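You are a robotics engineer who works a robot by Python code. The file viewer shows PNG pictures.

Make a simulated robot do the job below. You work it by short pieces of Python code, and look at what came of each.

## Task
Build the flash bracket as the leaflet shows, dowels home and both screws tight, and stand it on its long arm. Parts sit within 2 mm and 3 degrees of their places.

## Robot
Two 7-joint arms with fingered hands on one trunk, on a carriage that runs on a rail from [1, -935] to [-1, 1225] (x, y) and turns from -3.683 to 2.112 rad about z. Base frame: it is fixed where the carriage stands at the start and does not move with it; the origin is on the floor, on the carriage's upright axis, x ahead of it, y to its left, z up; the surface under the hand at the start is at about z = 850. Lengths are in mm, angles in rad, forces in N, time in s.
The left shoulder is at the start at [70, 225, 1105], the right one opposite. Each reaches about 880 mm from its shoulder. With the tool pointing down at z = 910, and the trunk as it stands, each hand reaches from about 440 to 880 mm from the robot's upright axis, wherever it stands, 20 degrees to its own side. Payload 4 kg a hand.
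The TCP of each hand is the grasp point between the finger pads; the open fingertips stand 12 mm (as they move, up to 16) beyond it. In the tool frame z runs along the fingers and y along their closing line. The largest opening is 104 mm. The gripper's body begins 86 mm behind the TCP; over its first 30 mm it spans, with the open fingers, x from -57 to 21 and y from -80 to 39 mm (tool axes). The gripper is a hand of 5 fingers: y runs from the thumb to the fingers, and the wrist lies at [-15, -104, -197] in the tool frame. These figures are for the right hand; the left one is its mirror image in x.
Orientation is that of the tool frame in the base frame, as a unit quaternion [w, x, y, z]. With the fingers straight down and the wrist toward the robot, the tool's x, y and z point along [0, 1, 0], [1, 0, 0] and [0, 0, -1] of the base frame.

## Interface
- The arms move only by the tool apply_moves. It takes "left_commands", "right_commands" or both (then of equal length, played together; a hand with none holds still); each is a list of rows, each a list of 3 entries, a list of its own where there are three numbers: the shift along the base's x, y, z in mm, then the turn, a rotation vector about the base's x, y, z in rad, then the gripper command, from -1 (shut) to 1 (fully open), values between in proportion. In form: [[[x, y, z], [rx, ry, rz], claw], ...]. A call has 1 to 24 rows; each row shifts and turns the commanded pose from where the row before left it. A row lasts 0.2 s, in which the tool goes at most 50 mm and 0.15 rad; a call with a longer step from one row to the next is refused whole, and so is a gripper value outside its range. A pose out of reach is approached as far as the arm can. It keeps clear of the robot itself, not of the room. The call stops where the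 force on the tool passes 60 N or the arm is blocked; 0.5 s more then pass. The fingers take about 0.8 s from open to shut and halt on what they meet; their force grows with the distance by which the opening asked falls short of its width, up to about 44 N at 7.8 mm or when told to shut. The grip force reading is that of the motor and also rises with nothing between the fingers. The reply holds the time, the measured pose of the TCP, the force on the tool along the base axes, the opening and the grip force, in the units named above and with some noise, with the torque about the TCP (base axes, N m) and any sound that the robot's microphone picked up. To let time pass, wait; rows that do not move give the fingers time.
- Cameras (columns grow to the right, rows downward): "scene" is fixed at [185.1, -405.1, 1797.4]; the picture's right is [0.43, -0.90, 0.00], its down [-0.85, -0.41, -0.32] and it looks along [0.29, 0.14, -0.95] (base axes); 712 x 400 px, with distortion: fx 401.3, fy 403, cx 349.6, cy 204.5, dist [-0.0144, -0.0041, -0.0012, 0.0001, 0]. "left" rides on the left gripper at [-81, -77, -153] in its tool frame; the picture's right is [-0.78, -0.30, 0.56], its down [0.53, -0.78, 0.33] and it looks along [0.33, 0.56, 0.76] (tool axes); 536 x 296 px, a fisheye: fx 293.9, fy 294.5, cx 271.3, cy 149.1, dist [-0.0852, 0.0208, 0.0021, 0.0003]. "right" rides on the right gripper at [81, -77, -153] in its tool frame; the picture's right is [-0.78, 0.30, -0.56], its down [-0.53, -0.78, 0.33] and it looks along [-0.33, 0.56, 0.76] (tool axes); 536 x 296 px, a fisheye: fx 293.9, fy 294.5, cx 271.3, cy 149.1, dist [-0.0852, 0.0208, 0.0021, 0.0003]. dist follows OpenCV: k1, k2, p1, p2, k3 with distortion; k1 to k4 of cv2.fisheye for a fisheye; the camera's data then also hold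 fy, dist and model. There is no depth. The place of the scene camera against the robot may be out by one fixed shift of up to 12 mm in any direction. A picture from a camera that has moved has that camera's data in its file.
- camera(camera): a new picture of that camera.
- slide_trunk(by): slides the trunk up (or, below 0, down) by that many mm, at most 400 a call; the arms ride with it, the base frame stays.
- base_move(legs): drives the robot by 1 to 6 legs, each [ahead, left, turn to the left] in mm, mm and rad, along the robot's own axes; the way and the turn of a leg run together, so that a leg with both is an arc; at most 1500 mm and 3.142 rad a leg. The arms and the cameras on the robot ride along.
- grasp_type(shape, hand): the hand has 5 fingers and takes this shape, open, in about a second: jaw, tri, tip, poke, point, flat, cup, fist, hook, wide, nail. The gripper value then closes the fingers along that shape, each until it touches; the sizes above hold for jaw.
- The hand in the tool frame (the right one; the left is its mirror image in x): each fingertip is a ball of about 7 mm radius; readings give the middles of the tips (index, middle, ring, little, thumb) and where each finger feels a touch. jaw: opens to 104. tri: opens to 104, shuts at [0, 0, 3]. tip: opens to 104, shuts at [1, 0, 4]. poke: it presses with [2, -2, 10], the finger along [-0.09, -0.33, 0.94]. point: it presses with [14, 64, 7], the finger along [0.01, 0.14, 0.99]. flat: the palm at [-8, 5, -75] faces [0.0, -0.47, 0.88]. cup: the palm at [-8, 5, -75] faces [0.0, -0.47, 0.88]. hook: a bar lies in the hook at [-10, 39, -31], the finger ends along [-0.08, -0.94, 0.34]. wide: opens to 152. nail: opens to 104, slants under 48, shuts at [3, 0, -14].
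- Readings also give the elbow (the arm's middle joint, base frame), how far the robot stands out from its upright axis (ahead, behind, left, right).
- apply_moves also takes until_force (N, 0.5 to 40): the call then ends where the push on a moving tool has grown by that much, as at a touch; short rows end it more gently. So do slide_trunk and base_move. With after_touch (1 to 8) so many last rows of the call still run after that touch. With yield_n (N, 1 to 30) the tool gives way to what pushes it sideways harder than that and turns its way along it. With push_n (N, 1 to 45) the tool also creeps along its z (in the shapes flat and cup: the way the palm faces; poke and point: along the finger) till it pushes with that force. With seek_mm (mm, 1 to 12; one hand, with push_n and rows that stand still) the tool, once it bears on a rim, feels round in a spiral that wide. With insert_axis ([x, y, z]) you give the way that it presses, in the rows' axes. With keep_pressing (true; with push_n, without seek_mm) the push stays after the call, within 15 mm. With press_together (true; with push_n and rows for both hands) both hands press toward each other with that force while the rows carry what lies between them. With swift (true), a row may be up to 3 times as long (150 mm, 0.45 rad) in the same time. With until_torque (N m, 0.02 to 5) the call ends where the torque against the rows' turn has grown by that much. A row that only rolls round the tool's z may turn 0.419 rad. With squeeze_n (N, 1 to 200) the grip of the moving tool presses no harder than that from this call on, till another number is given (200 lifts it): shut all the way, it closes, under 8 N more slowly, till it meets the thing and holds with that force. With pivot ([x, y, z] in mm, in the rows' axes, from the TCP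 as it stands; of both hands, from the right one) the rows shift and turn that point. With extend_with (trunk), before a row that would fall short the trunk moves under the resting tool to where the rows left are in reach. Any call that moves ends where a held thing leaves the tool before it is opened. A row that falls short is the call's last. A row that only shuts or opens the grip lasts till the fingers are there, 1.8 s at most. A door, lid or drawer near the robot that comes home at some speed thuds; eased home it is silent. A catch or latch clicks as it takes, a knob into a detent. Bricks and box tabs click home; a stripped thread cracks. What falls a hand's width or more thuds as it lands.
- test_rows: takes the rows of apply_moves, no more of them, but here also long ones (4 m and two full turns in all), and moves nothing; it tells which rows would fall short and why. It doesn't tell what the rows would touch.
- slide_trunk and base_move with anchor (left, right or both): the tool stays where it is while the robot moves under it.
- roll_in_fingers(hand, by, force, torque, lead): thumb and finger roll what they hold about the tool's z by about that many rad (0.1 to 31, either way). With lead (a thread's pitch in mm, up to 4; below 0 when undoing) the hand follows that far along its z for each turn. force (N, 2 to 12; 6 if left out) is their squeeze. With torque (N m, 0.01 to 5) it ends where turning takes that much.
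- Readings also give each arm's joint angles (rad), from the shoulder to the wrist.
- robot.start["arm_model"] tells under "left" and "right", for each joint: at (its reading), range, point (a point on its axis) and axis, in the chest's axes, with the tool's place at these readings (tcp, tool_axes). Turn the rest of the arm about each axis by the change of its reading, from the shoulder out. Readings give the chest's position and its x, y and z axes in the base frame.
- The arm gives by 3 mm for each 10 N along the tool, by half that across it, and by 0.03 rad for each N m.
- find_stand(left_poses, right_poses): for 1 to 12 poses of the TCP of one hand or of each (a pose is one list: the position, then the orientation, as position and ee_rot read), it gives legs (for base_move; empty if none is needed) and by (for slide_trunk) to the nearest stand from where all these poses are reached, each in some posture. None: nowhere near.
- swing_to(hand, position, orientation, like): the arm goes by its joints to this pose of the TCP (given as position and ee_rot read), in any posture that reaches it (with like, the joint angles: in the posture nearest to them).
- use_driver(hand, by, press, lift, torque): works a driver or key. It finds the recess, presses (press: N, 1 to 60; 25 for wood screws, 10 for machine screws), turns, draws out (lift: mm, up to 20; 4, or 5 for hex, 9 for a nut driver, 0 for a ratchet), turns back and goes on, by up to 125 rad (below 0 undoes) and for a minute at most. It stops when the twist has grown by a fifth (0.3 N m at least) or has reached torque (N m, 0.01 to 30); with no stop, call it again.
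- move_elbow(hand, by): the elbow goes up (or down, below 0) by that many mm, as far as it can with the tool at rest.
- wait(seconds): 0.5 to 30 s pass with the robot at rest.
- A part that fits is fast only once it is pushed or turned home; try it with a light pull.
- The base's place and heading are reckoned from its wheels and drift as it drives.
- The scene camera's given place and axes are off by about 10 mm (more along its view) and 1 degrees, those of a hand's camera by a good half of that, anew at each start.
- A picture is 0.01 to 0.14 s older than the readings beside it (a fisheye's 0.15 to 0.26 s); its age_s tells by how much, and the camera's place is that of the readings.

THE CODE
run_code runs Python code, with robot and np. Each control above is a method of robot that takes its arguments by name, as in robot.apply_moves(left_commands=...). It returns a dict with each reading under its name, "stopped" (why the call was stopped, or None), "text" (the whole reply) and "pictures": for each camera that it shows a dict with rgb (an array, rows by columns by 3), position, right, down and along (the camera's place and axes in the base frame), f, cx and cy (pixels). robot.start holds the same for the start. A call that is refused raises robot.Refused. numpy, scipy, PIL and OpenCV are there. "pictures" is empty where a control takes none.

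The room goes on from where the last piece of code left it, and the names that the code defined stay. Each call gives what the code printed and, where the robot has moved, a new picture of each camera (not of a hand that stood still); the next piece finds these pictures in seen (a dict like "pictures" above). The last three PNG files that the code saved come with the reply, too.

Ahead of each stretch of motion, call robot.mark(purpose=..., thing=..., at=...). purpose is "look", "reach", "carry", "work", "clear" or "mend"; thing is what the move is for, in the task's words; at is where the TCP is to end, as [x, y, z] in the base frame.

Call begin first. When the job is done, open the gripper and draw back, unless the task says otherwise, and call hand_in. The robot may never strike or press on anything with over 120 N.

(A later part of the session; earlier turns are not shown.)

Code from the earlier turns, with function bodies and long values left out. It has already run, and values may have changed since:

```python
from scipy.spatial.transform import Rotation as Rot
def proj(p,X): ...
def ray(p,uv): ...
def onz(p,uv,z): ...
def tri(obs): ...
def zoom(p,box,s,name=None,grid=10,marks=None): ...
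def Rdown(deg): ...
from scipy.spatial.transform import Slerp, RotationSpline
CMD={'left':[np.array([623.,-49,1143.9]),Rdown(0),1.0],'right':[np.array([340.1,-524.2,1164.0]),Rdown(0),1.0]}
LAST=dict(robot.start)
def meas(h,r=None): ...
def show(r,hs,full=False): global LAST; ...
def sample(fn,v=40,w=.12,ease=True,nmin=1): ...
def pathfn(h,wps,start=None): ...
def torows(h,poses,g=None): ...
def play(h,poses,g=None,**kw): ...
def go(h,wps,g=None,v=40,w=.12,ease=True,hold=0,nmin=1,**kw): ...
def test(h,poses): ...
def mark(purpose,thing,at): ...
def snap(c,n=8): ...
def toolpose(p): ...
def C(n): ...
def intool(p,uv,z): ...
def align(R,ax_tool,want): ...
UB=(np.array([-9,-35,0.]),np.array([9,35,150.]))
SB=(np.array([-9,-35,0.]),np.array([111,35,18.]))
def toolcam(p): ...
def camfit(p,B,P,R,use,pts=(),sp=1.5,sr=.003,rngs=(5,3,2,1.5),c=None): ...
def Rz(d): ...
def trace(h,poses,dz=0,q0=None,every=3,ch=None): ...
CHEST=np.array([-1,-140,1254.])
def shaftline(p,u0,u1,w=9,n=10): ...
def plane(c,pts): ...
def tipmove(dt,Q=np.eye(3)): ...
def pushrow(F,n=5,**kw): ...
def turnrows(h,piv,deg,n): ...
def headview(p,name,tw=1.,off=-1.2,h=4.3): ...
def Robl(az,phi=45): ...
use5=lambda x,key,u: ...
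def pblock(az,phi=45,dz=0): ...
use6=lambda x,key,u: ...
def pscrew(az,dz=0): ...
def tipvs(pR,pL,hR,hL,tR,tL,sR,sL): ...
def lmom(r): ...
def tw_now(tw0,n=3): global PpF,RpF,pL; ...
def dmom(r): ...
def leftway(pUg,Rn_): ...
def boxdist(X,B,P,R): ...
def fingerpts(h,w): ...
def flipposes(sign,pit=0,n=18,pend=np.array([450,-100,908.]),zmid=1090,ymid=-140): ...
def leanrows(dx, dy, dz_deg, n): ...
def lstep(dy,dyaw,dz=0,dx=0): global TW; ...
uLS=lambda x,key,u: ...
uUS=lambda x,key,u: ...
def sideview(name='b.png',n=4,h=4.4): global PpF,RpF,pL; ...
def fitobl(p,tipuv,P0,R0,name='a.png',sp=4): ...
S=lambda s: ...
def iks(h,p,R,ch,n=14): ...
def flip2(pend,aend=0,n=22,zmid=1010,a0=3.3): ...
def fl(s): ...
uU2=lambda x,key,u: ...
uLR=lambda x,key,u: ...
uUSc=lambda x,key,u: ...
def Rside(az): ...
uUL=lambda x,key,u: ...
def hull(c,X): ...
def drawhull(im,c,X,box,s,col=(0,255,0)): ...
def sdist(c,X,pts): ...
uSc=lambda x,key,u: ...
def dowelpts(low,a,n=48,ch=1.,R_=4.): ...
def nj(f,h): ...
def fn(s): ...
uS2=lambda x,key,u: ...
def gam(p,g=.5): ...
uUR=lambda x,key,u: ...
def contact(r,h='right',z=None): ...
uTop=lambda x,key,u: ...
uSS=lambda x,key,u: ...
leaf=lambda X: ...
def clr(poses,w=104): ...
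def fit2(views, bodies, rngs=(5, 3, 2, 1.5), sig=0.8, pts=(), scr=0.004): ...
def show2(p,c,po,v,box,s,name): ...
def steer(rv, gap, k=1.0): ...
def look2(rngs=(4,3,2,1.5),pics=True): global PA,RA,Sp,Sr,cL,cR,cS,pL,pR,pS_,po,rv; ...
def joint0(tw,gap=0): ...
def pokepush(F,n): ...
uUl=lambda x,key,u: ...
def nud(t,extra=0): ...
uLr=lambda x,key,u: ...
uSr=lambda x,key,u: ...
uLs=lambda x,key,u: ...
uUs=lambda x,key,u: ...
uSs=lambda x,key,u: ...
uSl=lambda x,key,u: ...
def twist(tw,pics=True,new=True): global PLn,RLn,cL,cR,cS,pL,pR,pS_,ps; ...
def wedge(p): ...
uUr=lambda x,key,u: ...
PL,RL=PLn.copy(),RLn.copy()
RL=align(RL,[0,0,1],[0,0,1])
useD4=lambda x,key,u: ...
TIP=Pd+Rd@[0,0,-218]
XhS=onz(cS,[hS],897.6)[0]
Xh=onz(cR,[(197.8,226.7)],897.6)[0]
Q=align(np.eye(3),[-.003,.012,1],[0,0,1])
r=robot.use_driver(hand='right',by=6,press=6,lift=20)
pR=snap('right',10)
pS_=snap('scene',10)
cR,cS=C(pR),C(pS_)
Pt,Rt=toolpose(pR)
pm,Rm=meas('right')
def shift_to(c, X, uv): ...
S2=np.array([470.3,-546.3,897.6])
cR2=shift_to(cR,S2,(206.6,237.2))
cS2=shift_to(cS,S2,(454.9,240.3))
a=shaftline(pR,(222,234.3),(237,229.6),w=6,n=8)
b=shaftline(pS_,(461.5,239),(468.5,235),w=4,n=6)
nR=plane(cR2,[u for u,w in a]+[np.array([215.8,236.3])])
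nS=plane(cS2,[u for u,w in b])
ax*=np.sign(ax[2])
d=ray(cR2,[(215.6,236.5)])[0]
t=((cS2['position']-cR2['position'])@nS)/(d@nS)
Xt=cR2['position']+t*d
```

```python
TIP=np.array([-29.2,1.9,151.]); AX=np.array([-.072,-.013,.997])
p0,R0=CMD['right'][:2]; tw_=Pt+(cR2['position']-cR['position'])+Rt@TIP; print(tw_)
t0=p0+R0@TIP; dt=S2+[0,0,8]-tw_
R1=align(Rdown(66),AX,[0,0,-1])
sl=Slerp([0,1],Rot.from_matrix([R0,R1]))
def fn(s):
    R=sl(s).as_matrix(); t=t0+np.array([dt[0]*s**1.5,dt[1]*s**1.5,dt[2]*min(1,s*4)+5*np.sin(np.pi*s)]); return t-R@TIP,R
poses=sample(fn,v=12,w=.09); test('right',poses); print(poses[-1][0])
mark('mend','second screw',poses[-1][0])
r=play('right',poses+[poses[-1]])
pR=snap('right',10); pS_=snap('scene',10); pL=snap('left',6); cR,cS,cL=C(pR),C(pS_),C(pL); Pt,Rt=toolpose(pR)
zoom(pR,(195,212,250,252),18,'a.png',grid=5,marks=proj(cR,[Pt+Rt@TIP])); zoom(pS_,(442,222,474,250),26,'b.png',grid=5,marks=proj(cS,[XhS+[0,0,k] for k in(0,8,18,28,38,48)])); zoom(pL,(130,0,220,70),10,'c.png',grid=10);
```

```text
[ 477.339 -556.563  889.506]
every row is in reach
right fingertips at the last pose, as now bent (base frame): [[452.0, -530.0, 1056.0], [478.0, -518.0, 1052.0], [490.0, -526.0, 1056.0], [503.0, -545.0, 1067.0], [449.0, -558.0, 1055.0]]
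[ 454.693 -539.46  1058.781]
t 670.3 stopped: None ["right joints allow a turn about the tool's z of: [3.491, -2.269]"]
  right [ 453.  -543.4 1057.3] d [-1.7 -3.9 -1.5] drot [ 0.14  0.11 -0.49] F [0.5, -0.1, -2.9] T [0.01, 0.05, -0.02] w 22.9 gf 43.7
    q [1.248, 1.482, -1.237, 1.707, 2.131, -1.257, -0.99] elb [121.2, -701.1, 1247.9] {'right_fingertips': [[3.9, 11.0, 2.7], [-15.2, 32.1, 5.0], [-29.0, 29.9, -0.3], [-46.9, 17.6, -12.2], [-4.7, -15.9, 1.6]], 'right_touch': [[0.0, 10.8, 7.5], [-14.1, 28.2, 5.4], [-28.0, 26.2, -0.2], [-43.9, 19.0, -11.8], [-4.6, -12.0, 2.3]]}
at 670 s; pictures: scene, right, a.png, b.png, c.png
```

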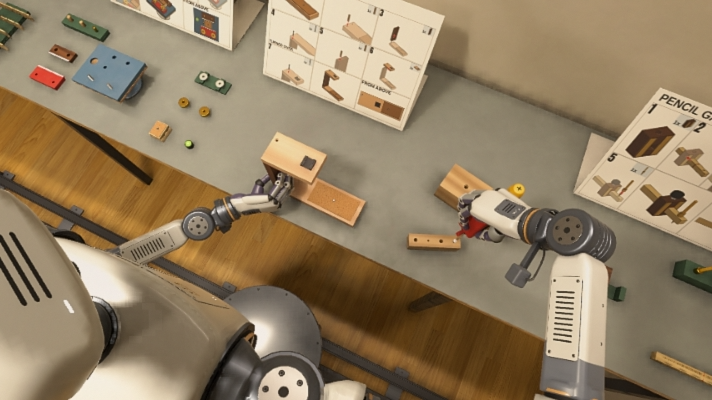

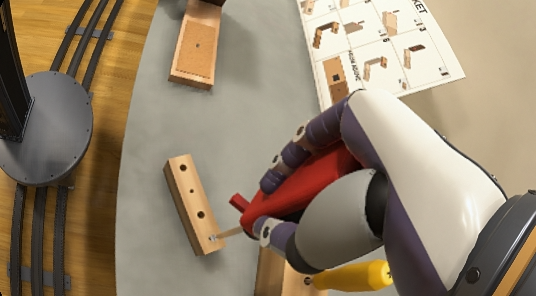

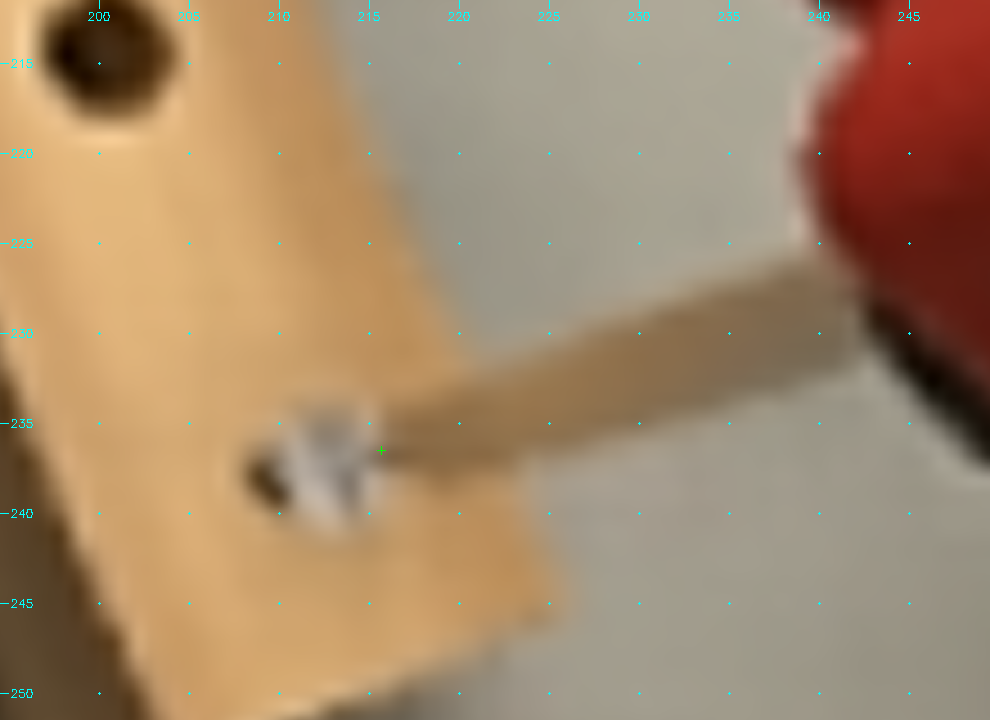

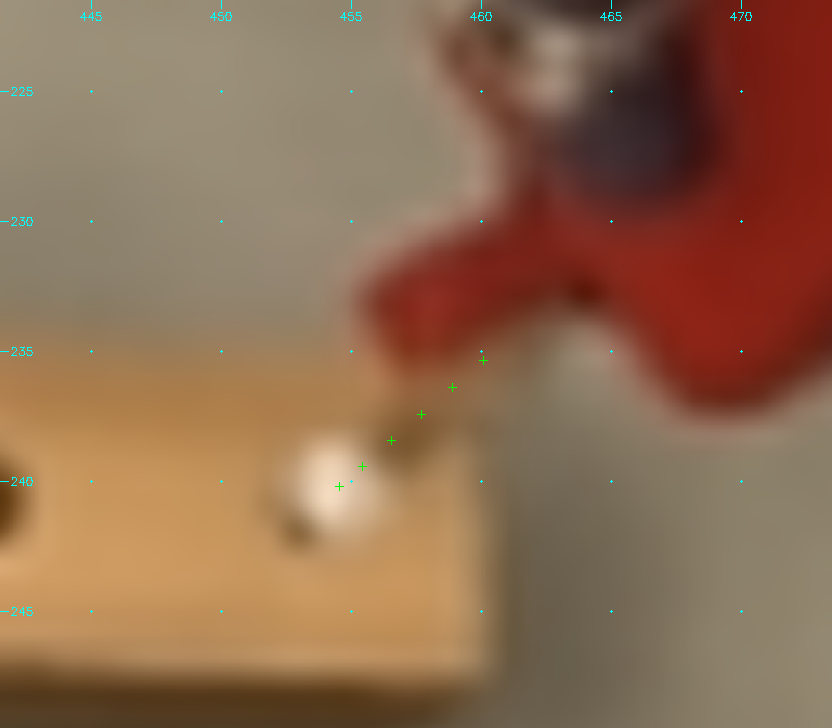

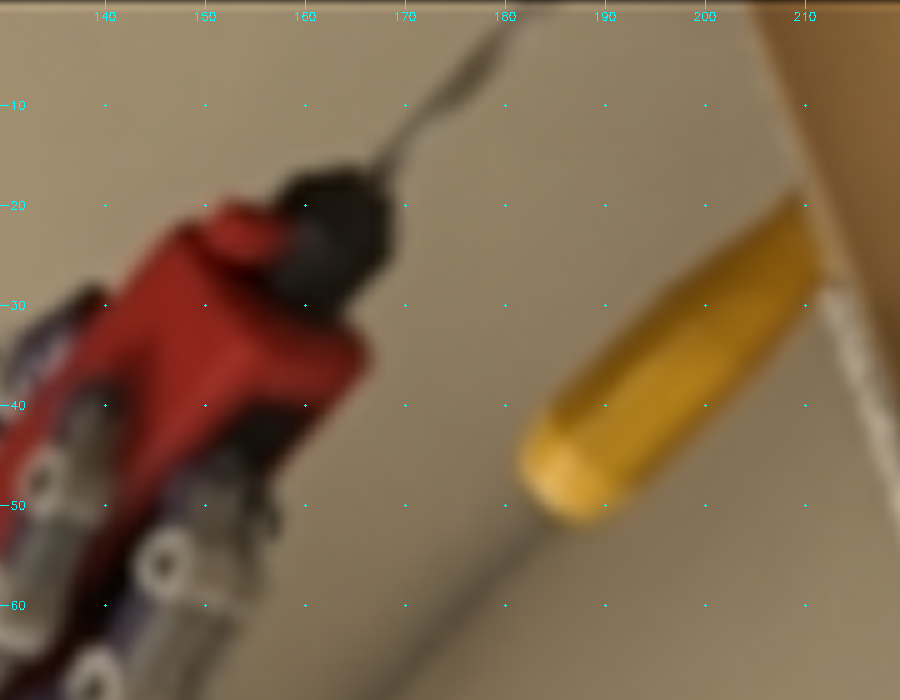

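```python
p0,R0=CMD['right'][:2]; z0=meas('right')[0][2]
poses=[(p0+[.4,.4,-z],R0) for z in(2,4,5.5,7,8,9,10,11,12,13,14,15,16)]
r=play('right',poses,until_force=3.5); print('went down',z0-r['right_position'][2])
pR=snap('right',10); pS_=snap('scene',10); cR,cS=C(pR),C(pS_); Pt,Rt=toolpose(pR)
zoom(pR,(195,212,250,252),18,'a.png',grid=5,marks=proj(cR,[Pt+Rt@TIP])); zoom(pS_,(442,222,474,250),26,'b.png',grid=5,marks=proj(cS,[XhS+[0,0,k] for k in(0,8,18,28,38,48)]));
```

```text
t 672.5 stopped: stopped in row 8 (right hand): the force on the tool changed by as much as was asked; the commanded pose now lies on the row's line, as far along as the tool got ["right joints allow a turn about the tool's z of: [3.491, -2.269]", "stopped in row 8 (right hand): the force on the tool changed by as much as was asked; the commanded pose now lies on the row's line, as far along as the tool got"]
  right [ 450.7 -541.1 1049.5] d [-4.4 -2.   6.7] drot [ 0.09 -0.12 -0.49] F [-0.5, -0.1, -1.7] T [-0.04, 0.13, -0.03] w 22.9 gf 44.6
    q [1.23, 1.484, -1.244, 1.714, 2.126, -1.23, -1.0] elb [117.2, -701.8, 1248.1] {'right_fingertips': [[3.9, 11.0, 2.7], [-15.2, 32.1, 5.0], [-29.0, 29.9, -0.3], [-46.9, 17.6, -12.2], [-4.7, -15.9, 1.6]], 'right_touch': [[-0.1, 9.7, 8.3], [-14.1, 28.0, 5.1], [-27.6, 25.7, -0.2], [-43.9, 18.1, -11.9], [-4.3, -12.5, 2.5]]}
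went down 7.7999999999999545
at 673 s; pictures: scene, right, a.png, b.png
```

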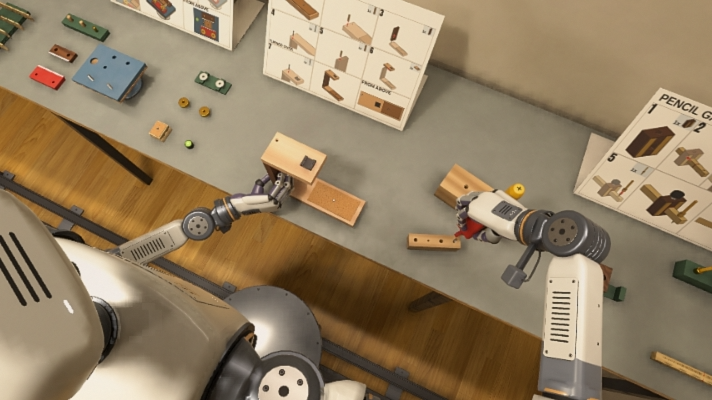

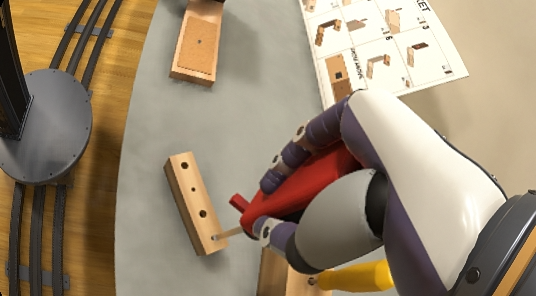

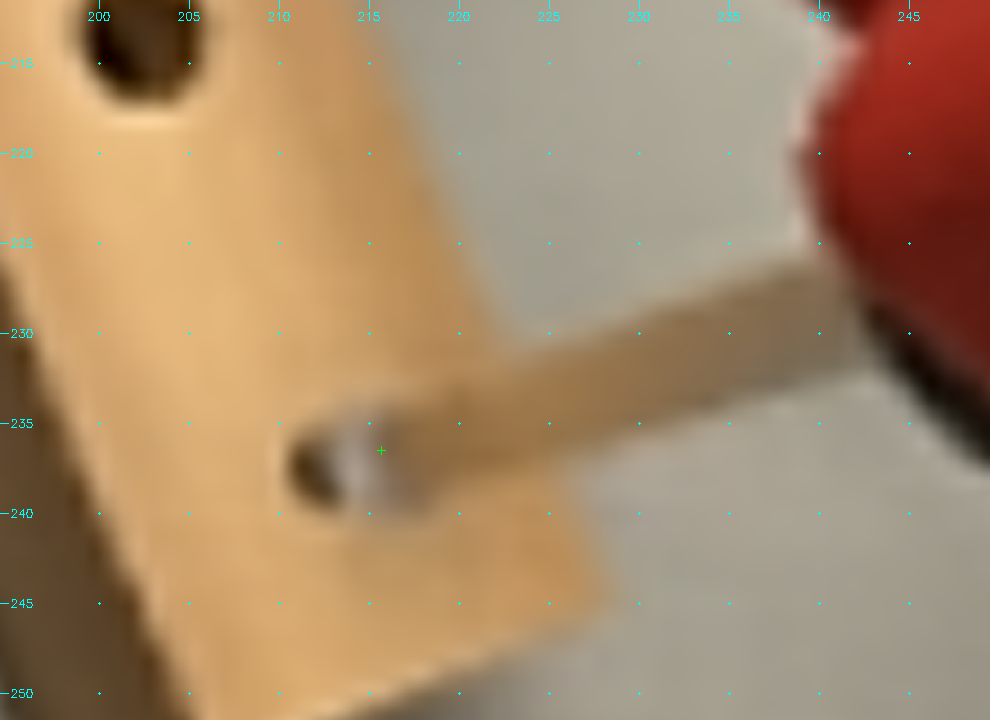

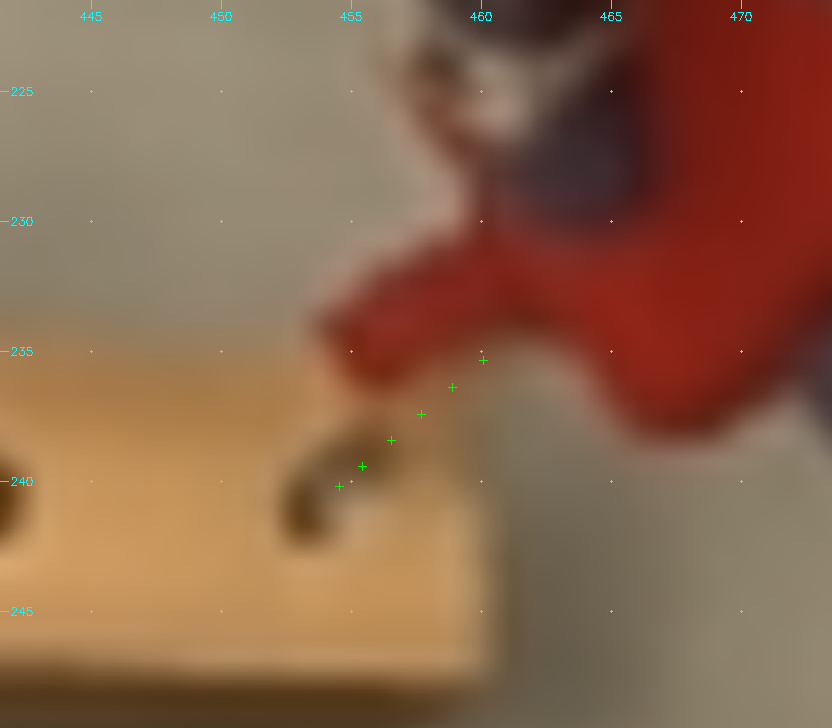

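```python
CMD['right'][0][2]=meas('right')[0][2]+1.0
z0=meas('right')[0][2]
r=pushrow(7,6,insert_axis=[0,0,-1]); print('sank',z0-r['right_position'][2],r['right_mean force'])
pR=snap('right',10); pS_=snap('scene',10); cR,cS=C(pR),C(pS_); Pt,Rt=toolpose(pR)
zoom(pR,(195,212,250,252),18,'a.png',grid=5,marks=proj(cR,[Pt+Rt@TIP])); zoom(pS_,(442,222,474,250),26,'b.png',grid=5,marks=proj(cS,[XhS+[0,0,k] for k in(0,8,18,28,38,48)]));
```

```text
t 673.9 stopped: None ["right joints allow a turn about the tool's z of: [3.491, -2.269]"]
  right [ 452.6 -541.  1046.5] d [-2.5 -1.9 -4. ] drot [-0.07 -0.32 -0.49] F [-0.4, 0.5, 4.5] T [0.0, 0.04, -0.01] w 23.2 gf 44.6
    q [1.223, 1.485, -1.246, 1.716, 2.128, -1.22, -1.007] elb [116.8, -703.0, 1247.2] {'right_mean force': [-1.04, 0.12, 1.21], 'right_fingertips': [[3.9, 11.0, 2.7], [-15.2, 32.1, 5.0], [-29.0, 29.9, -0.3], [-46.9, 17.6, -12.2], [-3.2, -17.4, 1.6]], 'right_touch': [[0.4, 9.9, 8.0], [-13.9, 28.1, 5.0], [-27.4, 25.5, -0.1], [-44.1, 17.9, -12.1], [-3.8, -13.0, 1.5]]}
  left F [0.5, -0.3, 2.1] T [0.2, -0.01, 0.0]
sank 3.0 [-1.04, 0.12, 1.21]
at 674 s; pictures: scene, a.png, b.png
```

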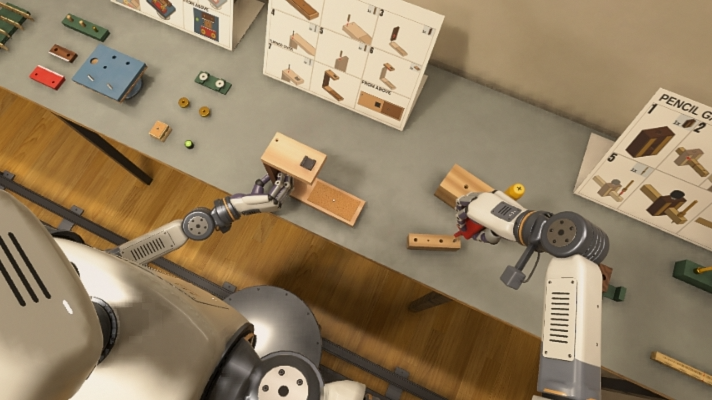

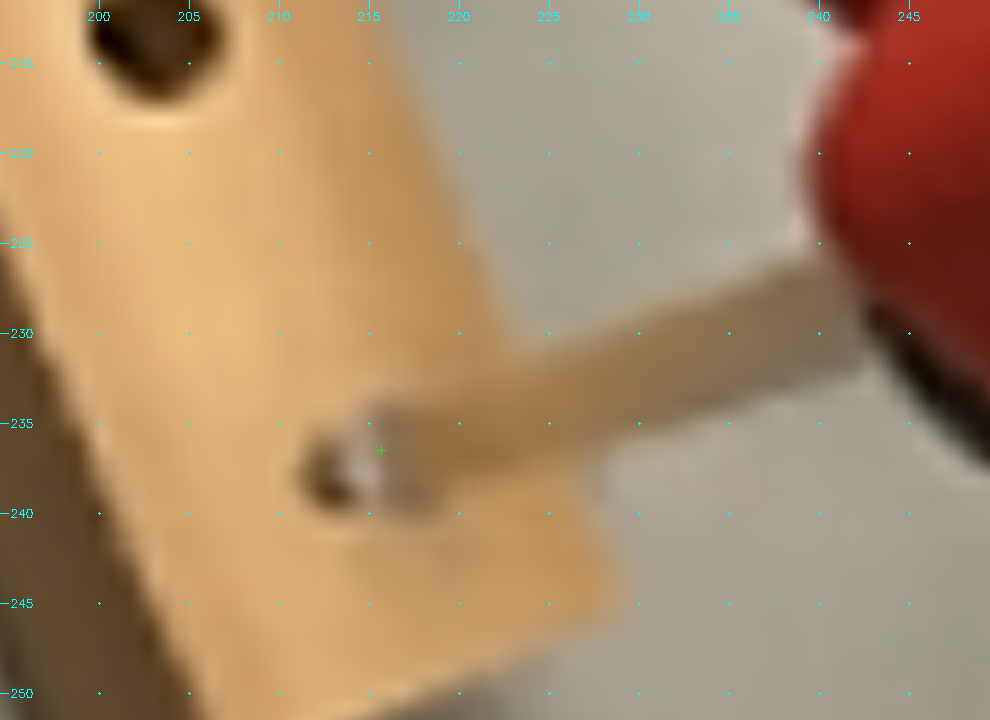

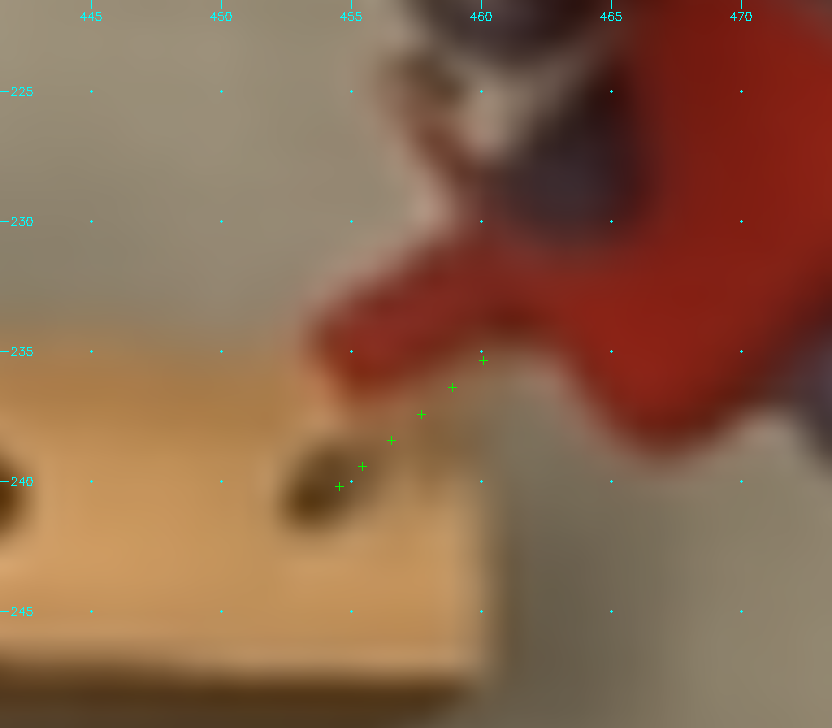

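```python
CMD['right'][0][2]=meas('right')[0][2]-2.5
p0,R0=CMD['right'][:2]
mark('carry','second screw',PL+RL@[0,18,168+22+149])
r=play('right',[(p0+[0,0,z],R0) for z in(2,5,9,13,18,23,27,29)])
pR=snap('right',10); pS_=snap('scene',10); cR,cS=C(pR),C(pS_); Pt,Rt=toolpose(pR)
zoom(pR,(185,212,250,258),16,'a.png',grid=5,marks=proj(cR,[Pt+Rt@TIP])); zoom(pS_,(442,222,474,250),26,'b.png',grid=5);
```

```text
t 676.0 stopped: None ["right joints allow a turn about the tool's z of: [3.491, -2.269]"]
  right [ 451.6 -540.9 1073.3] d [-3.5 -1.8  0.3] drot [ 0.09 -0.12 -0.38] F [0.7, 0.6, -2.7] T [0.0, 0.03, 0.03] w 23.2 gf 44.1
    q [1.258, 1.487, -1.204, 1.717, 2.128, -1.283, -0.963] elb [115.6, -702.3, 1247.5] {'right_fingertips': [[3.9, 11.0, 2.7], [-15.2, 32.1, 5.0], [-29.0, 29.9, -0.3], [-46.9, 17.6, -12.2], [-2.8, -16.2, 1.0]], 'right_touch': [[-0.5, 9.5, 8.3], [-13.5, 28.3, 5.8], [-27.4, 25.7, 0.0], [-43.9, 18.5, -11.9], [-3.8, -12.1, 1.6]]}
at 676 s; pictures: scene, right, a.png, b.png
```

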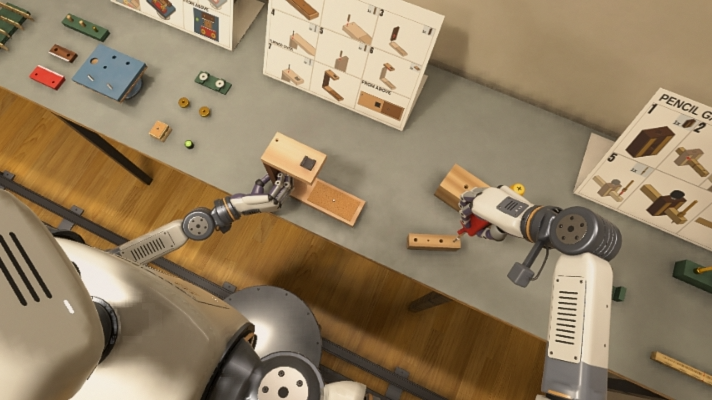

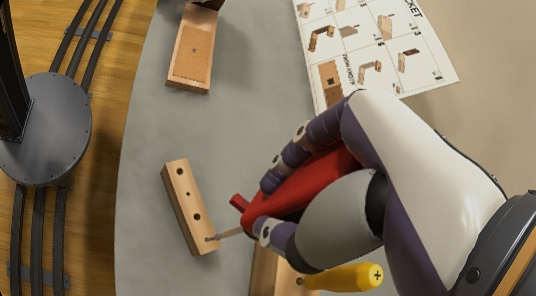

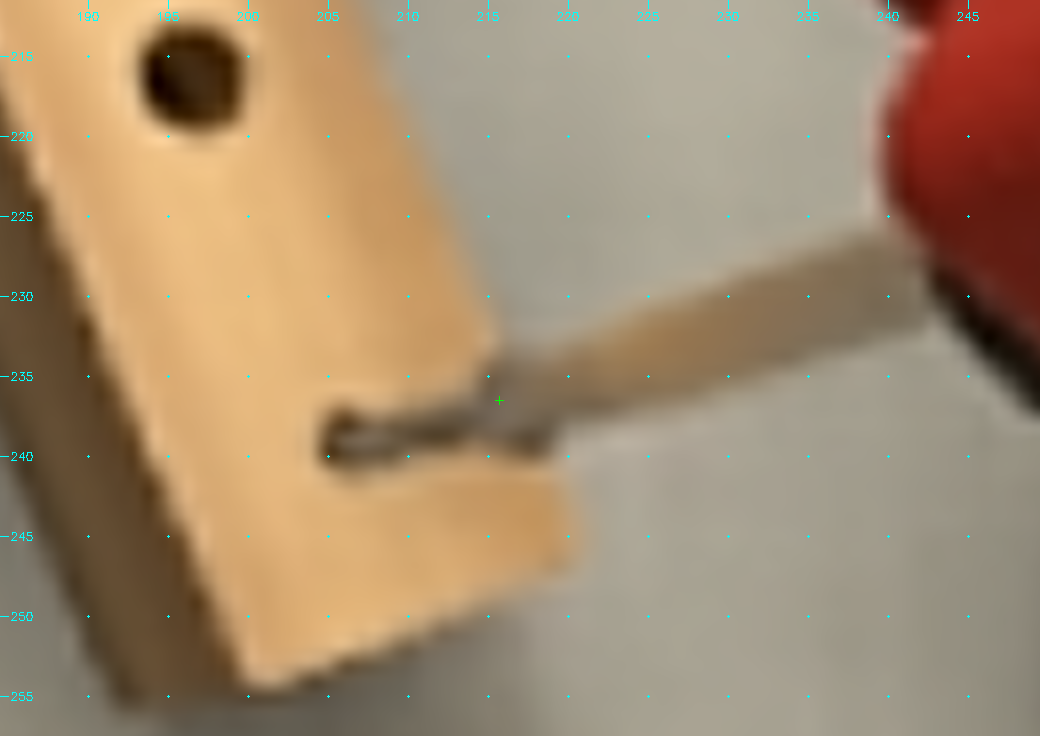

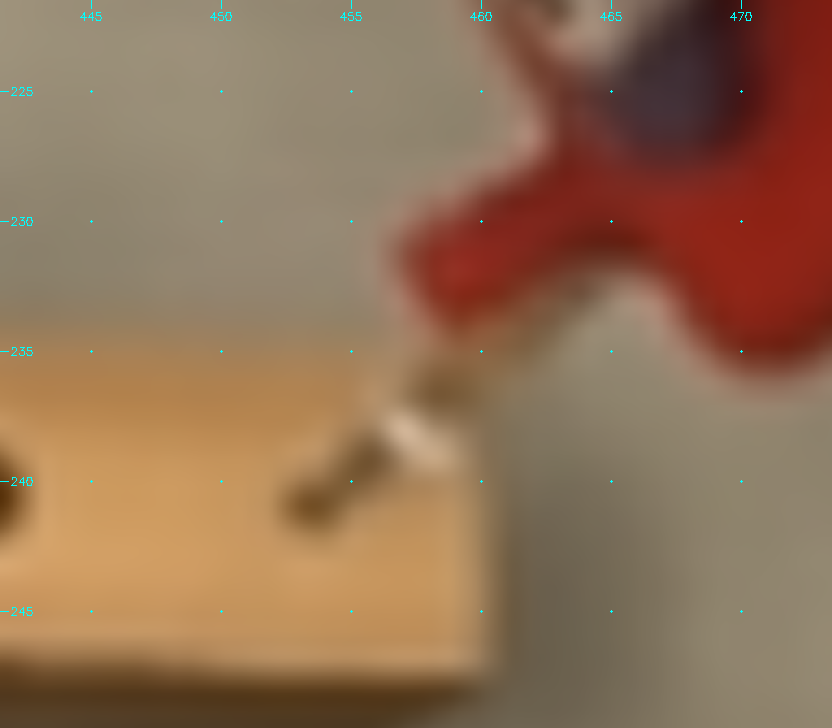

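```python
p0,R0=CMD['right'][:2]
Hs=PL+RL@[0,18,168]; print(Hs)
pT=Hs+[3.5,.5,10+41.5+1]-R0@TIP; print(pT)
wps=[(p0+[0,0,25],R0),(p0+[2,25,90],R0),(np.array([pT[0]+4,-300,pT[2]+12]),R0),(pT+[0,-40,12],R0),(pT,R0)]
poses=sample(pathfn('right',wps),v=30,w=.1); print(len(poses)); print([(p+R@(TIP+41.5*AX)).round().tolist() for p,R in poses])
trace('right',poses,ch=CHEST,every=6)
t=robot.test_rows(right_commands=torows('right',poses[:24]+[]))['text']; print(t)
if t.startswith('every') and len(poses)<=24:
    r=play('right',[(p0+[0,0,6],R0)]+poses+[poses[-1]])
    pR=snap('right',10); pS_=snap('scene',10); pL=snap('left',6); cR,cS,cL=C(pR),C(pS_),C(pL); Pt,Rt=toolpose(pR)
    zoom(pR,(150,200,260,296),10,'a.png',grid=5,marks=proj(cR,[Pt+Rt@TIP,Pt+Rt@(TIP+41.5*AX)])); zoom(pS_,(245,100,315,170),14,'b.png',grid=5); zoom(pL,(120,245,225,296),10,'c.png',grid=10)
```

```text
[ 466.772 -104.037 1035.6  ]
[ 452.023  -99.656 1240.773]
20
[[473.0, -543.0, 892.0], [474.0, -541.0, 919.0], [475.0, -532.0, 946.0], [475.0, -516.0, 971.0], [475.0, -495.0, 991.0], [475.0, -471.0, 1007.0], [475.0, -446.0, 1021.0], [475.0, -419.0, 1033.0], [475.0, -392.0, 1043.0], [475.0, -363.0, 1051.0], [475.0, -335.0, 1056.0], [474.0, -306.0, 1059.0], [474.0, -277.0, 1059.0], [473.0, -247.0, 1059.0], [472.0, -218.0, 1059.0], [471.0, -189.0, 1059.0], [470.0, -160.0, 1059.0], [470.0, -131.0, 1057.0], [470.0, -113.0, 1050.0], [470.0, -104.0, 1047.0]]
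[ 455. -539. 1086.] q [ 1.29  1.46 -1.18  1.7   2.12 -1.33 -0.94] err 0.0 elb [ 124. -701. 1246.] wr [ 438. -649. 1280.]
[ 457. -442. 1216.] q [ 1.55  1.26 -1.06  1.79  2.08 -1.51 -0.48] err 0.0 elb [ 189. -684. 1261.] wr [ 440. -551. 1410.]
[ 456. -273. 1253.] q [ 1.69  0.9  -1.11  1.9   1.95 -1.41 -0.02] err 0.0 elb [ 292. -620. 1291.] wr [ 439. -382. 1447.]
[ 452. -109. 1244.] q [ 1.76  0.49 -1.23  1.83  1.75 -1.28  0.28] err 0.0 elb [ 371. -509. 1320.] wr [ 435. -218. 1439.]
[ 452. -100. 1241.] q [ 1.76  0.47 -1.24  1.82  1.74 -1.27  0.3 ] err 0.0 elb [ 374. -502. 1320.] wr [ 435. -209. 1435.]
every row is in reach
right fingertips at the last pose, as now bent (base frame): [[450.0, -90.0, 1239.0], [476.0, -78.0, 1235.0], [488.0, -86.0, 1239.0], [500.0, -105.0, 1250.0], [445.0, -117.0, 1238.0]]
t 680.9 stopped: None ["right joints allow a turn about the tool's z of: [2.967, -2.269]"]
  right [ 448.9 -100.5 1240.6] d [-3.1 -0.8 -0.2] drot [-0.02 -0.1  -0.38] F [0.2, 0.2, -2.7] T [0.05, 0.08, 0.0] w 21.5 gf 43.9
    q [1.749, 0.473, -1.232, 1.843, 1.716, -1.274, 0.325] elb [376.2, -504.7, 1319.4] {'right_fingertips': [[5.2, 3.7, -0.6], [-15.1, 34.2, 5.4], [-29.3, 31.1, -0.5], [-46.9, 17.6, -12.2], [-1.9, -13.9, 1.4]], 'right_touch': [[2.7, 2.4, 0.6], [-13.9, 30.4, 5.6], [-27.4, 27.2, -0.9], [-44.1, 19.7, -10.2], [-2.7, -10.4, 0.4]]}
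at 681 s; pictures: scene, right, a.png, b.png, c.png
```

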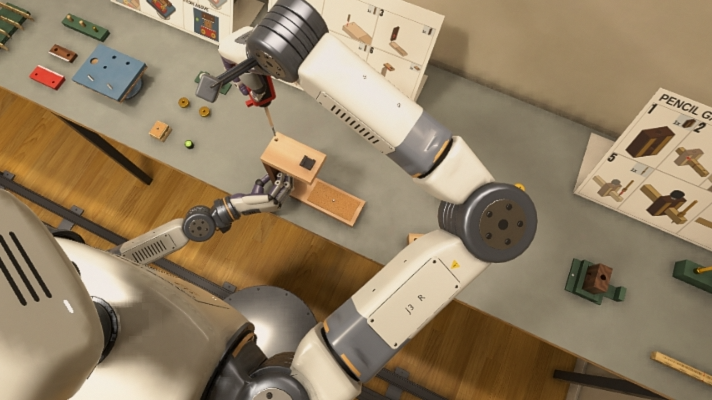

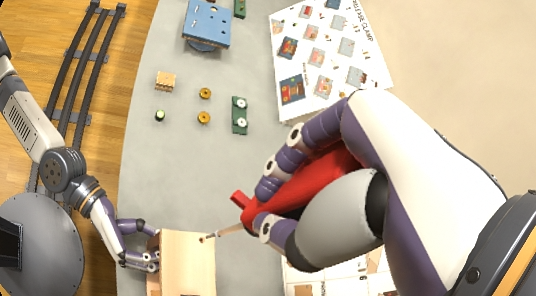

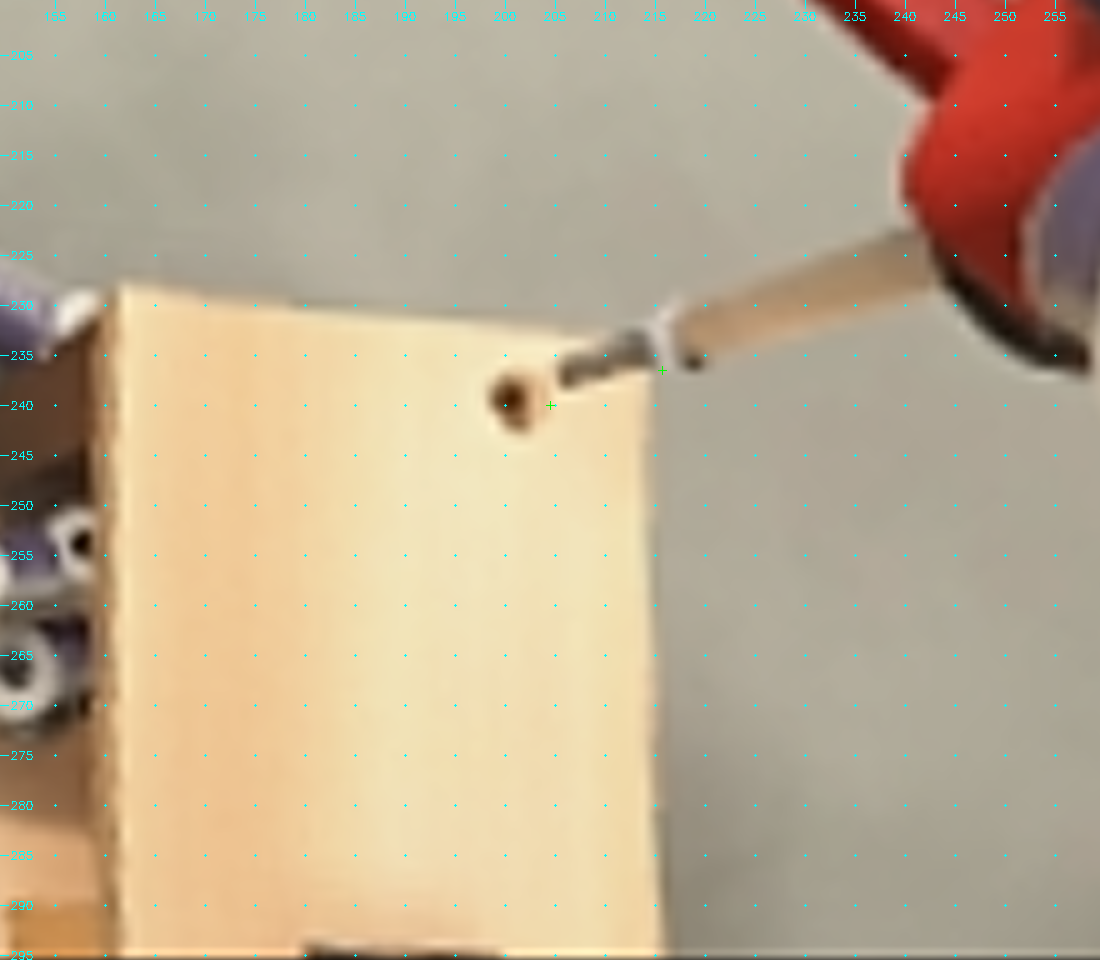

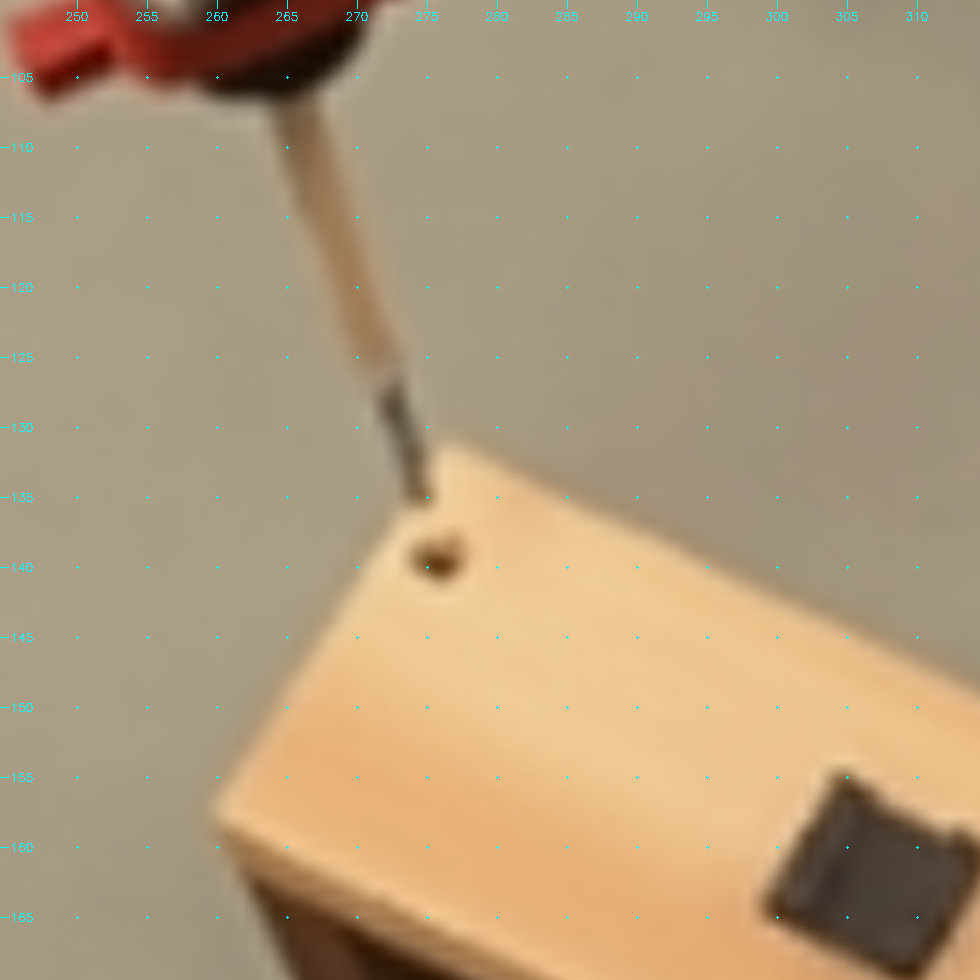

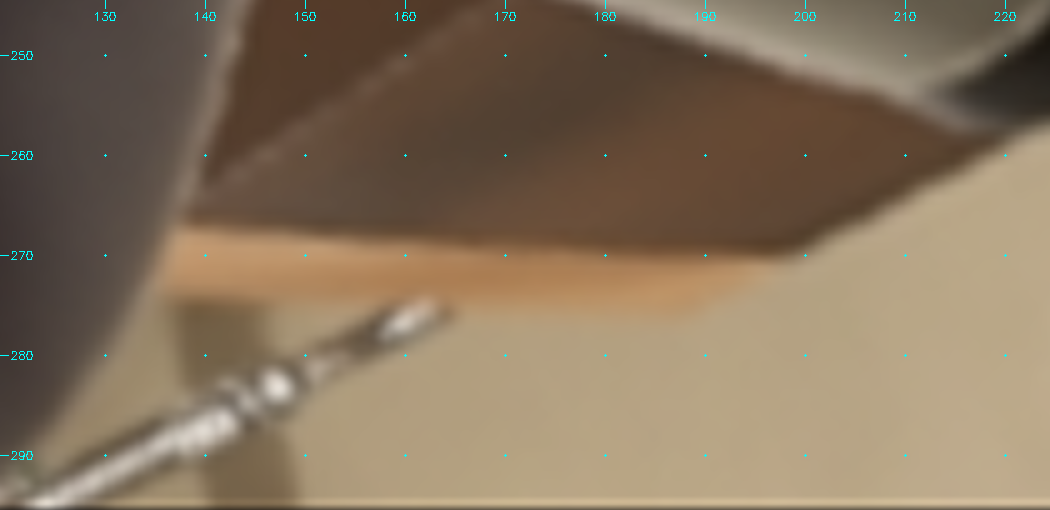

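```python
tc=toolcam(pR)
cR2=camfit(pR,SB,PL+RL@[0,0,150],RL,lambda x,key,u:x[2]>17 and not(u[0]>203 and u[1]<238),sp=3,sr=.004,rngs=(4,3,2,1.5))
cS2=camfit(pS_,SB,PL+RL@[0,0,150],RL,lambda x,key,u:x[2]>17 and not(u[0]<277 and u[1]<137),sp=3,sr=.002,rngs=(3,2,1.5))
cL2=camfit(pL,UB,PL,RL,lambda x,key,u:uUl(x,key,u) or (x[2]>149 and 143<u[0]<195),sp=3,sr=.005,rngs=(5,3,2,1.5))
o_=cR2['position']-cR['position']
a=shaftline(pR,(222,232),(238,226.3),w=6,n=8); b=shaftline(pS_,(270.8,123),(265.8,108.5),w=4,n=8); c=shaftline(pL,(126,293.5),(140,287),w=6,n=6)
pa=[u for u,w in a]+[np.array([207,237]),np.array([211,235.6])]; pb=[u for u,w in b]+[np.array([274.5,134.6]),np.array([273.2,130.5])]; pc=[u for u,w in c]+[np.array([160,276.8]),np.array([152,280.8])]
N=np.array([plane(cR2,pa),plane(cS2,pb),plane(cL2,pc)]); ax=np.linalg.svd(N)[2][-1]; ax*=np.sign(ax[2]); print('up',ax,N@ax,'in tool',-ax@Rt)
cams=np.array([cR2['position'],cS2['position'],cL2['position']])
def atz(z): 
    s=np.linalg.lstsq(N[:,:2],(N*cams).sum(1)-N[:,2]*z,rcond=None)[0]; X=np.r_[s,z]; return X,(N*(X-cams)).sum(1)
for z in(1047,1088,1140): X,e=atz(z); print(z,X-Hs,e.round(2),'tool',(X-Pt-o_)@Rt)
Xs,e=tri([(cR2,(205.3,237.7)),(cS2,(274.8,135.9))]); print('screw tip-hole',Xs-Hs,e,proj(cR2,Hs),proj(cS2,Hs))
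zoom(pR,(220,120,370,280),7,'a.png',grid=10,marks=proj(tc,LAST['right_touch'])); zoom(pS_,(200,20,300,120),9,'b.png',grid=10);
```

```text
fit d [-0.38 -0.15  0.5 ] deg [-0.   -0.01  0.01] sd [0.42 0.3  1.38 0.23 0.23 0.19] [(100, 0.18)]
fit d [-0.11  0.55  1.3 ] deg [ 0.    0.   -0.01] sd [0.66 0.62 1.79 0.11 0.11 0.11] [(175, 0.06)]
fit d [0.77 2.78 0.51] deg [-0.08  0.04 -0.04] sd [1.14 0.66 1.62 0.19 0.26 0.21] [(78, 0.07)]
up [0.014 0.001 1.   ] [0.006 0.004 0.003] in tool [-0.057 -0.02   0.998]
1047 [ 2.815  1.863 11.4  ] [-0.1  -0.08 -0.05] tool [-32.209   5.602 191.116]
1088 [ 3.377  1.906 52.4  ] [0.13 0.1  0.06] tool [-29.887   6.425 150.186]
1140 [  4.091   1.961 104.4  ] [0.44 0.34 0.19] tool [-26.941   7.469  98.275]
screw tip-hole [ 1.14   0.828 12.67 ] [array([0., 0.]), array([-0.,  0.])] [[201.479 239.285]] [[275.903 139.298]]
at 681 s; pictures: a.png, b.png
```

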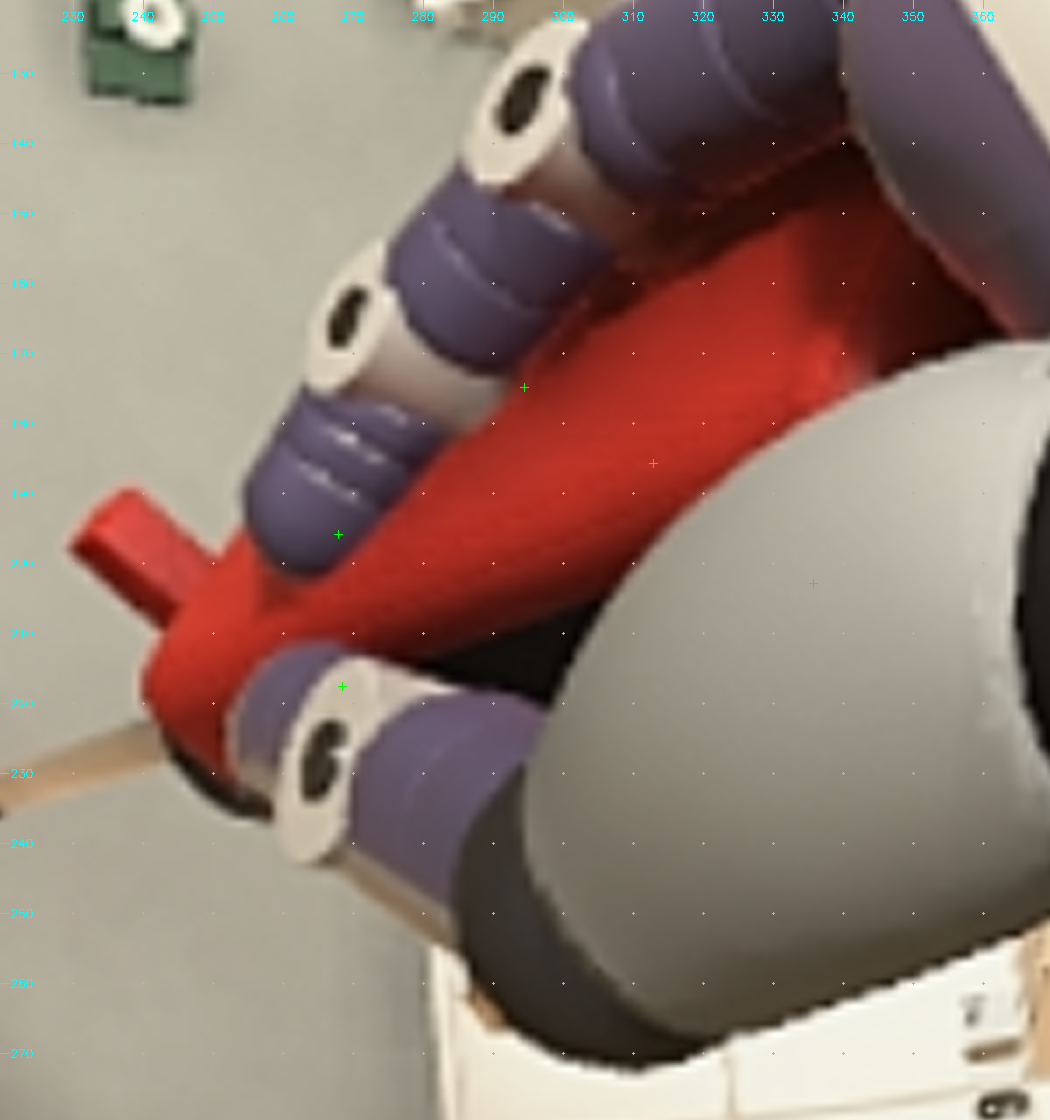

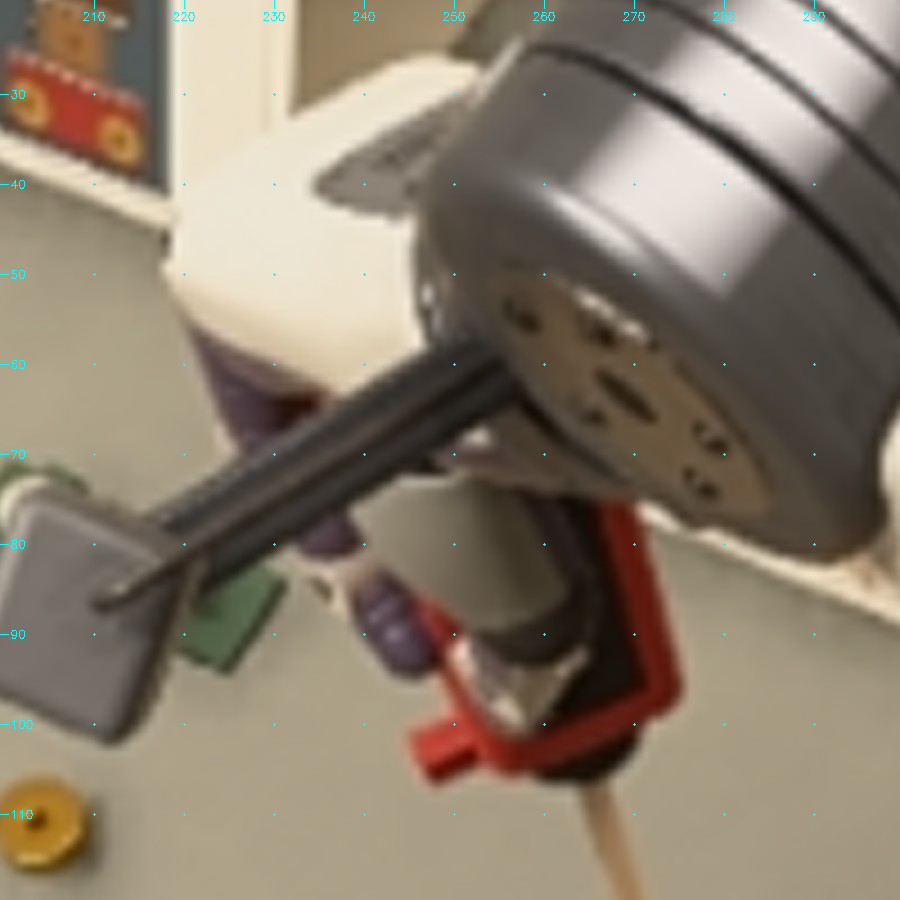

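```python
TIP=np.array([-29.9,6.4,150.2]); AX=np.array([-.06,-.018,.998]); STIP=TIP+41.5*AX
p0,R0=CMD['right'][:2]; Q=align(np.eye(3),[.012,0,1],[0,0,1]); R1=Q@R0
t1=p0+R0@STIP+[-2.2,-1.5,-6]
r=go('right',[(t1-R1@STIP,R1)],v=3.5,hold=1)
pR=snap('right',8); pS_=snap('scene',8); cR,cS=C(pR),C(pS_)
cR2=camfit(pR,SB,PL+RL@[0,0,150],RL,lambda x,key,u:x[2]>17 and not(u[0]>203 and u[1]<238),sp=3,sr=.004,rngs=(4,3,2,1.5))
zoom(pR,(192,222,232,250),24,'a.png',grid=5,marks=proj(cR2,[Hs+[0,0,k] for k in(0,5.5,26,47)])); zoom(pS_,(262,120,288,146),30,'b.png',grid=5,marks=proj(cS2,[Hs+[0,0,k] for k in(0,5.5,26,47)]));
```

```text
t 682.6 stopped: None ["right joints allow a turn about the tool's z of: [3.142, -2.618]"]
  right [ 444.2 -102.9 1234.7] d [-3.3 -1.7  0.2] drot [ 0.02 -0.35 -0.51] F [0.0, 0.4, -3.8] T [0.03, 0.04, -0.02] w 21.7 gf 44.5
    q [1.742, 0.489, -1.236, 1.881, 1.693, -1.264, 0.342] elb [374.2, -510.7, 1314.7] {'right_fingertips': [[6.7, 3.4, -0.9], [-13.8, 34.4, 5.0], [-28.0, 31.5, -0.1], [-47.0, 19.9, -11.9], [-4.1, -14.8, 1.3]], 'right_touch': [[2.4, 1.8, 1.7], [-12.7, 30.5, 4.0], [-27.9, 27.8, -0.3], [-43.6, 22.0, -11.0], [-5.2, -9.8, 1.7]]}
fit d [ 1.28 -0.33  2.58] deg [-0.02 -0.02  0.02] sd [0.41 0.31 1.28 0.23 0.23 0.19] [(98, 0.14)]
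at 683 s; pictures: scene, right, a.png, b.png
```

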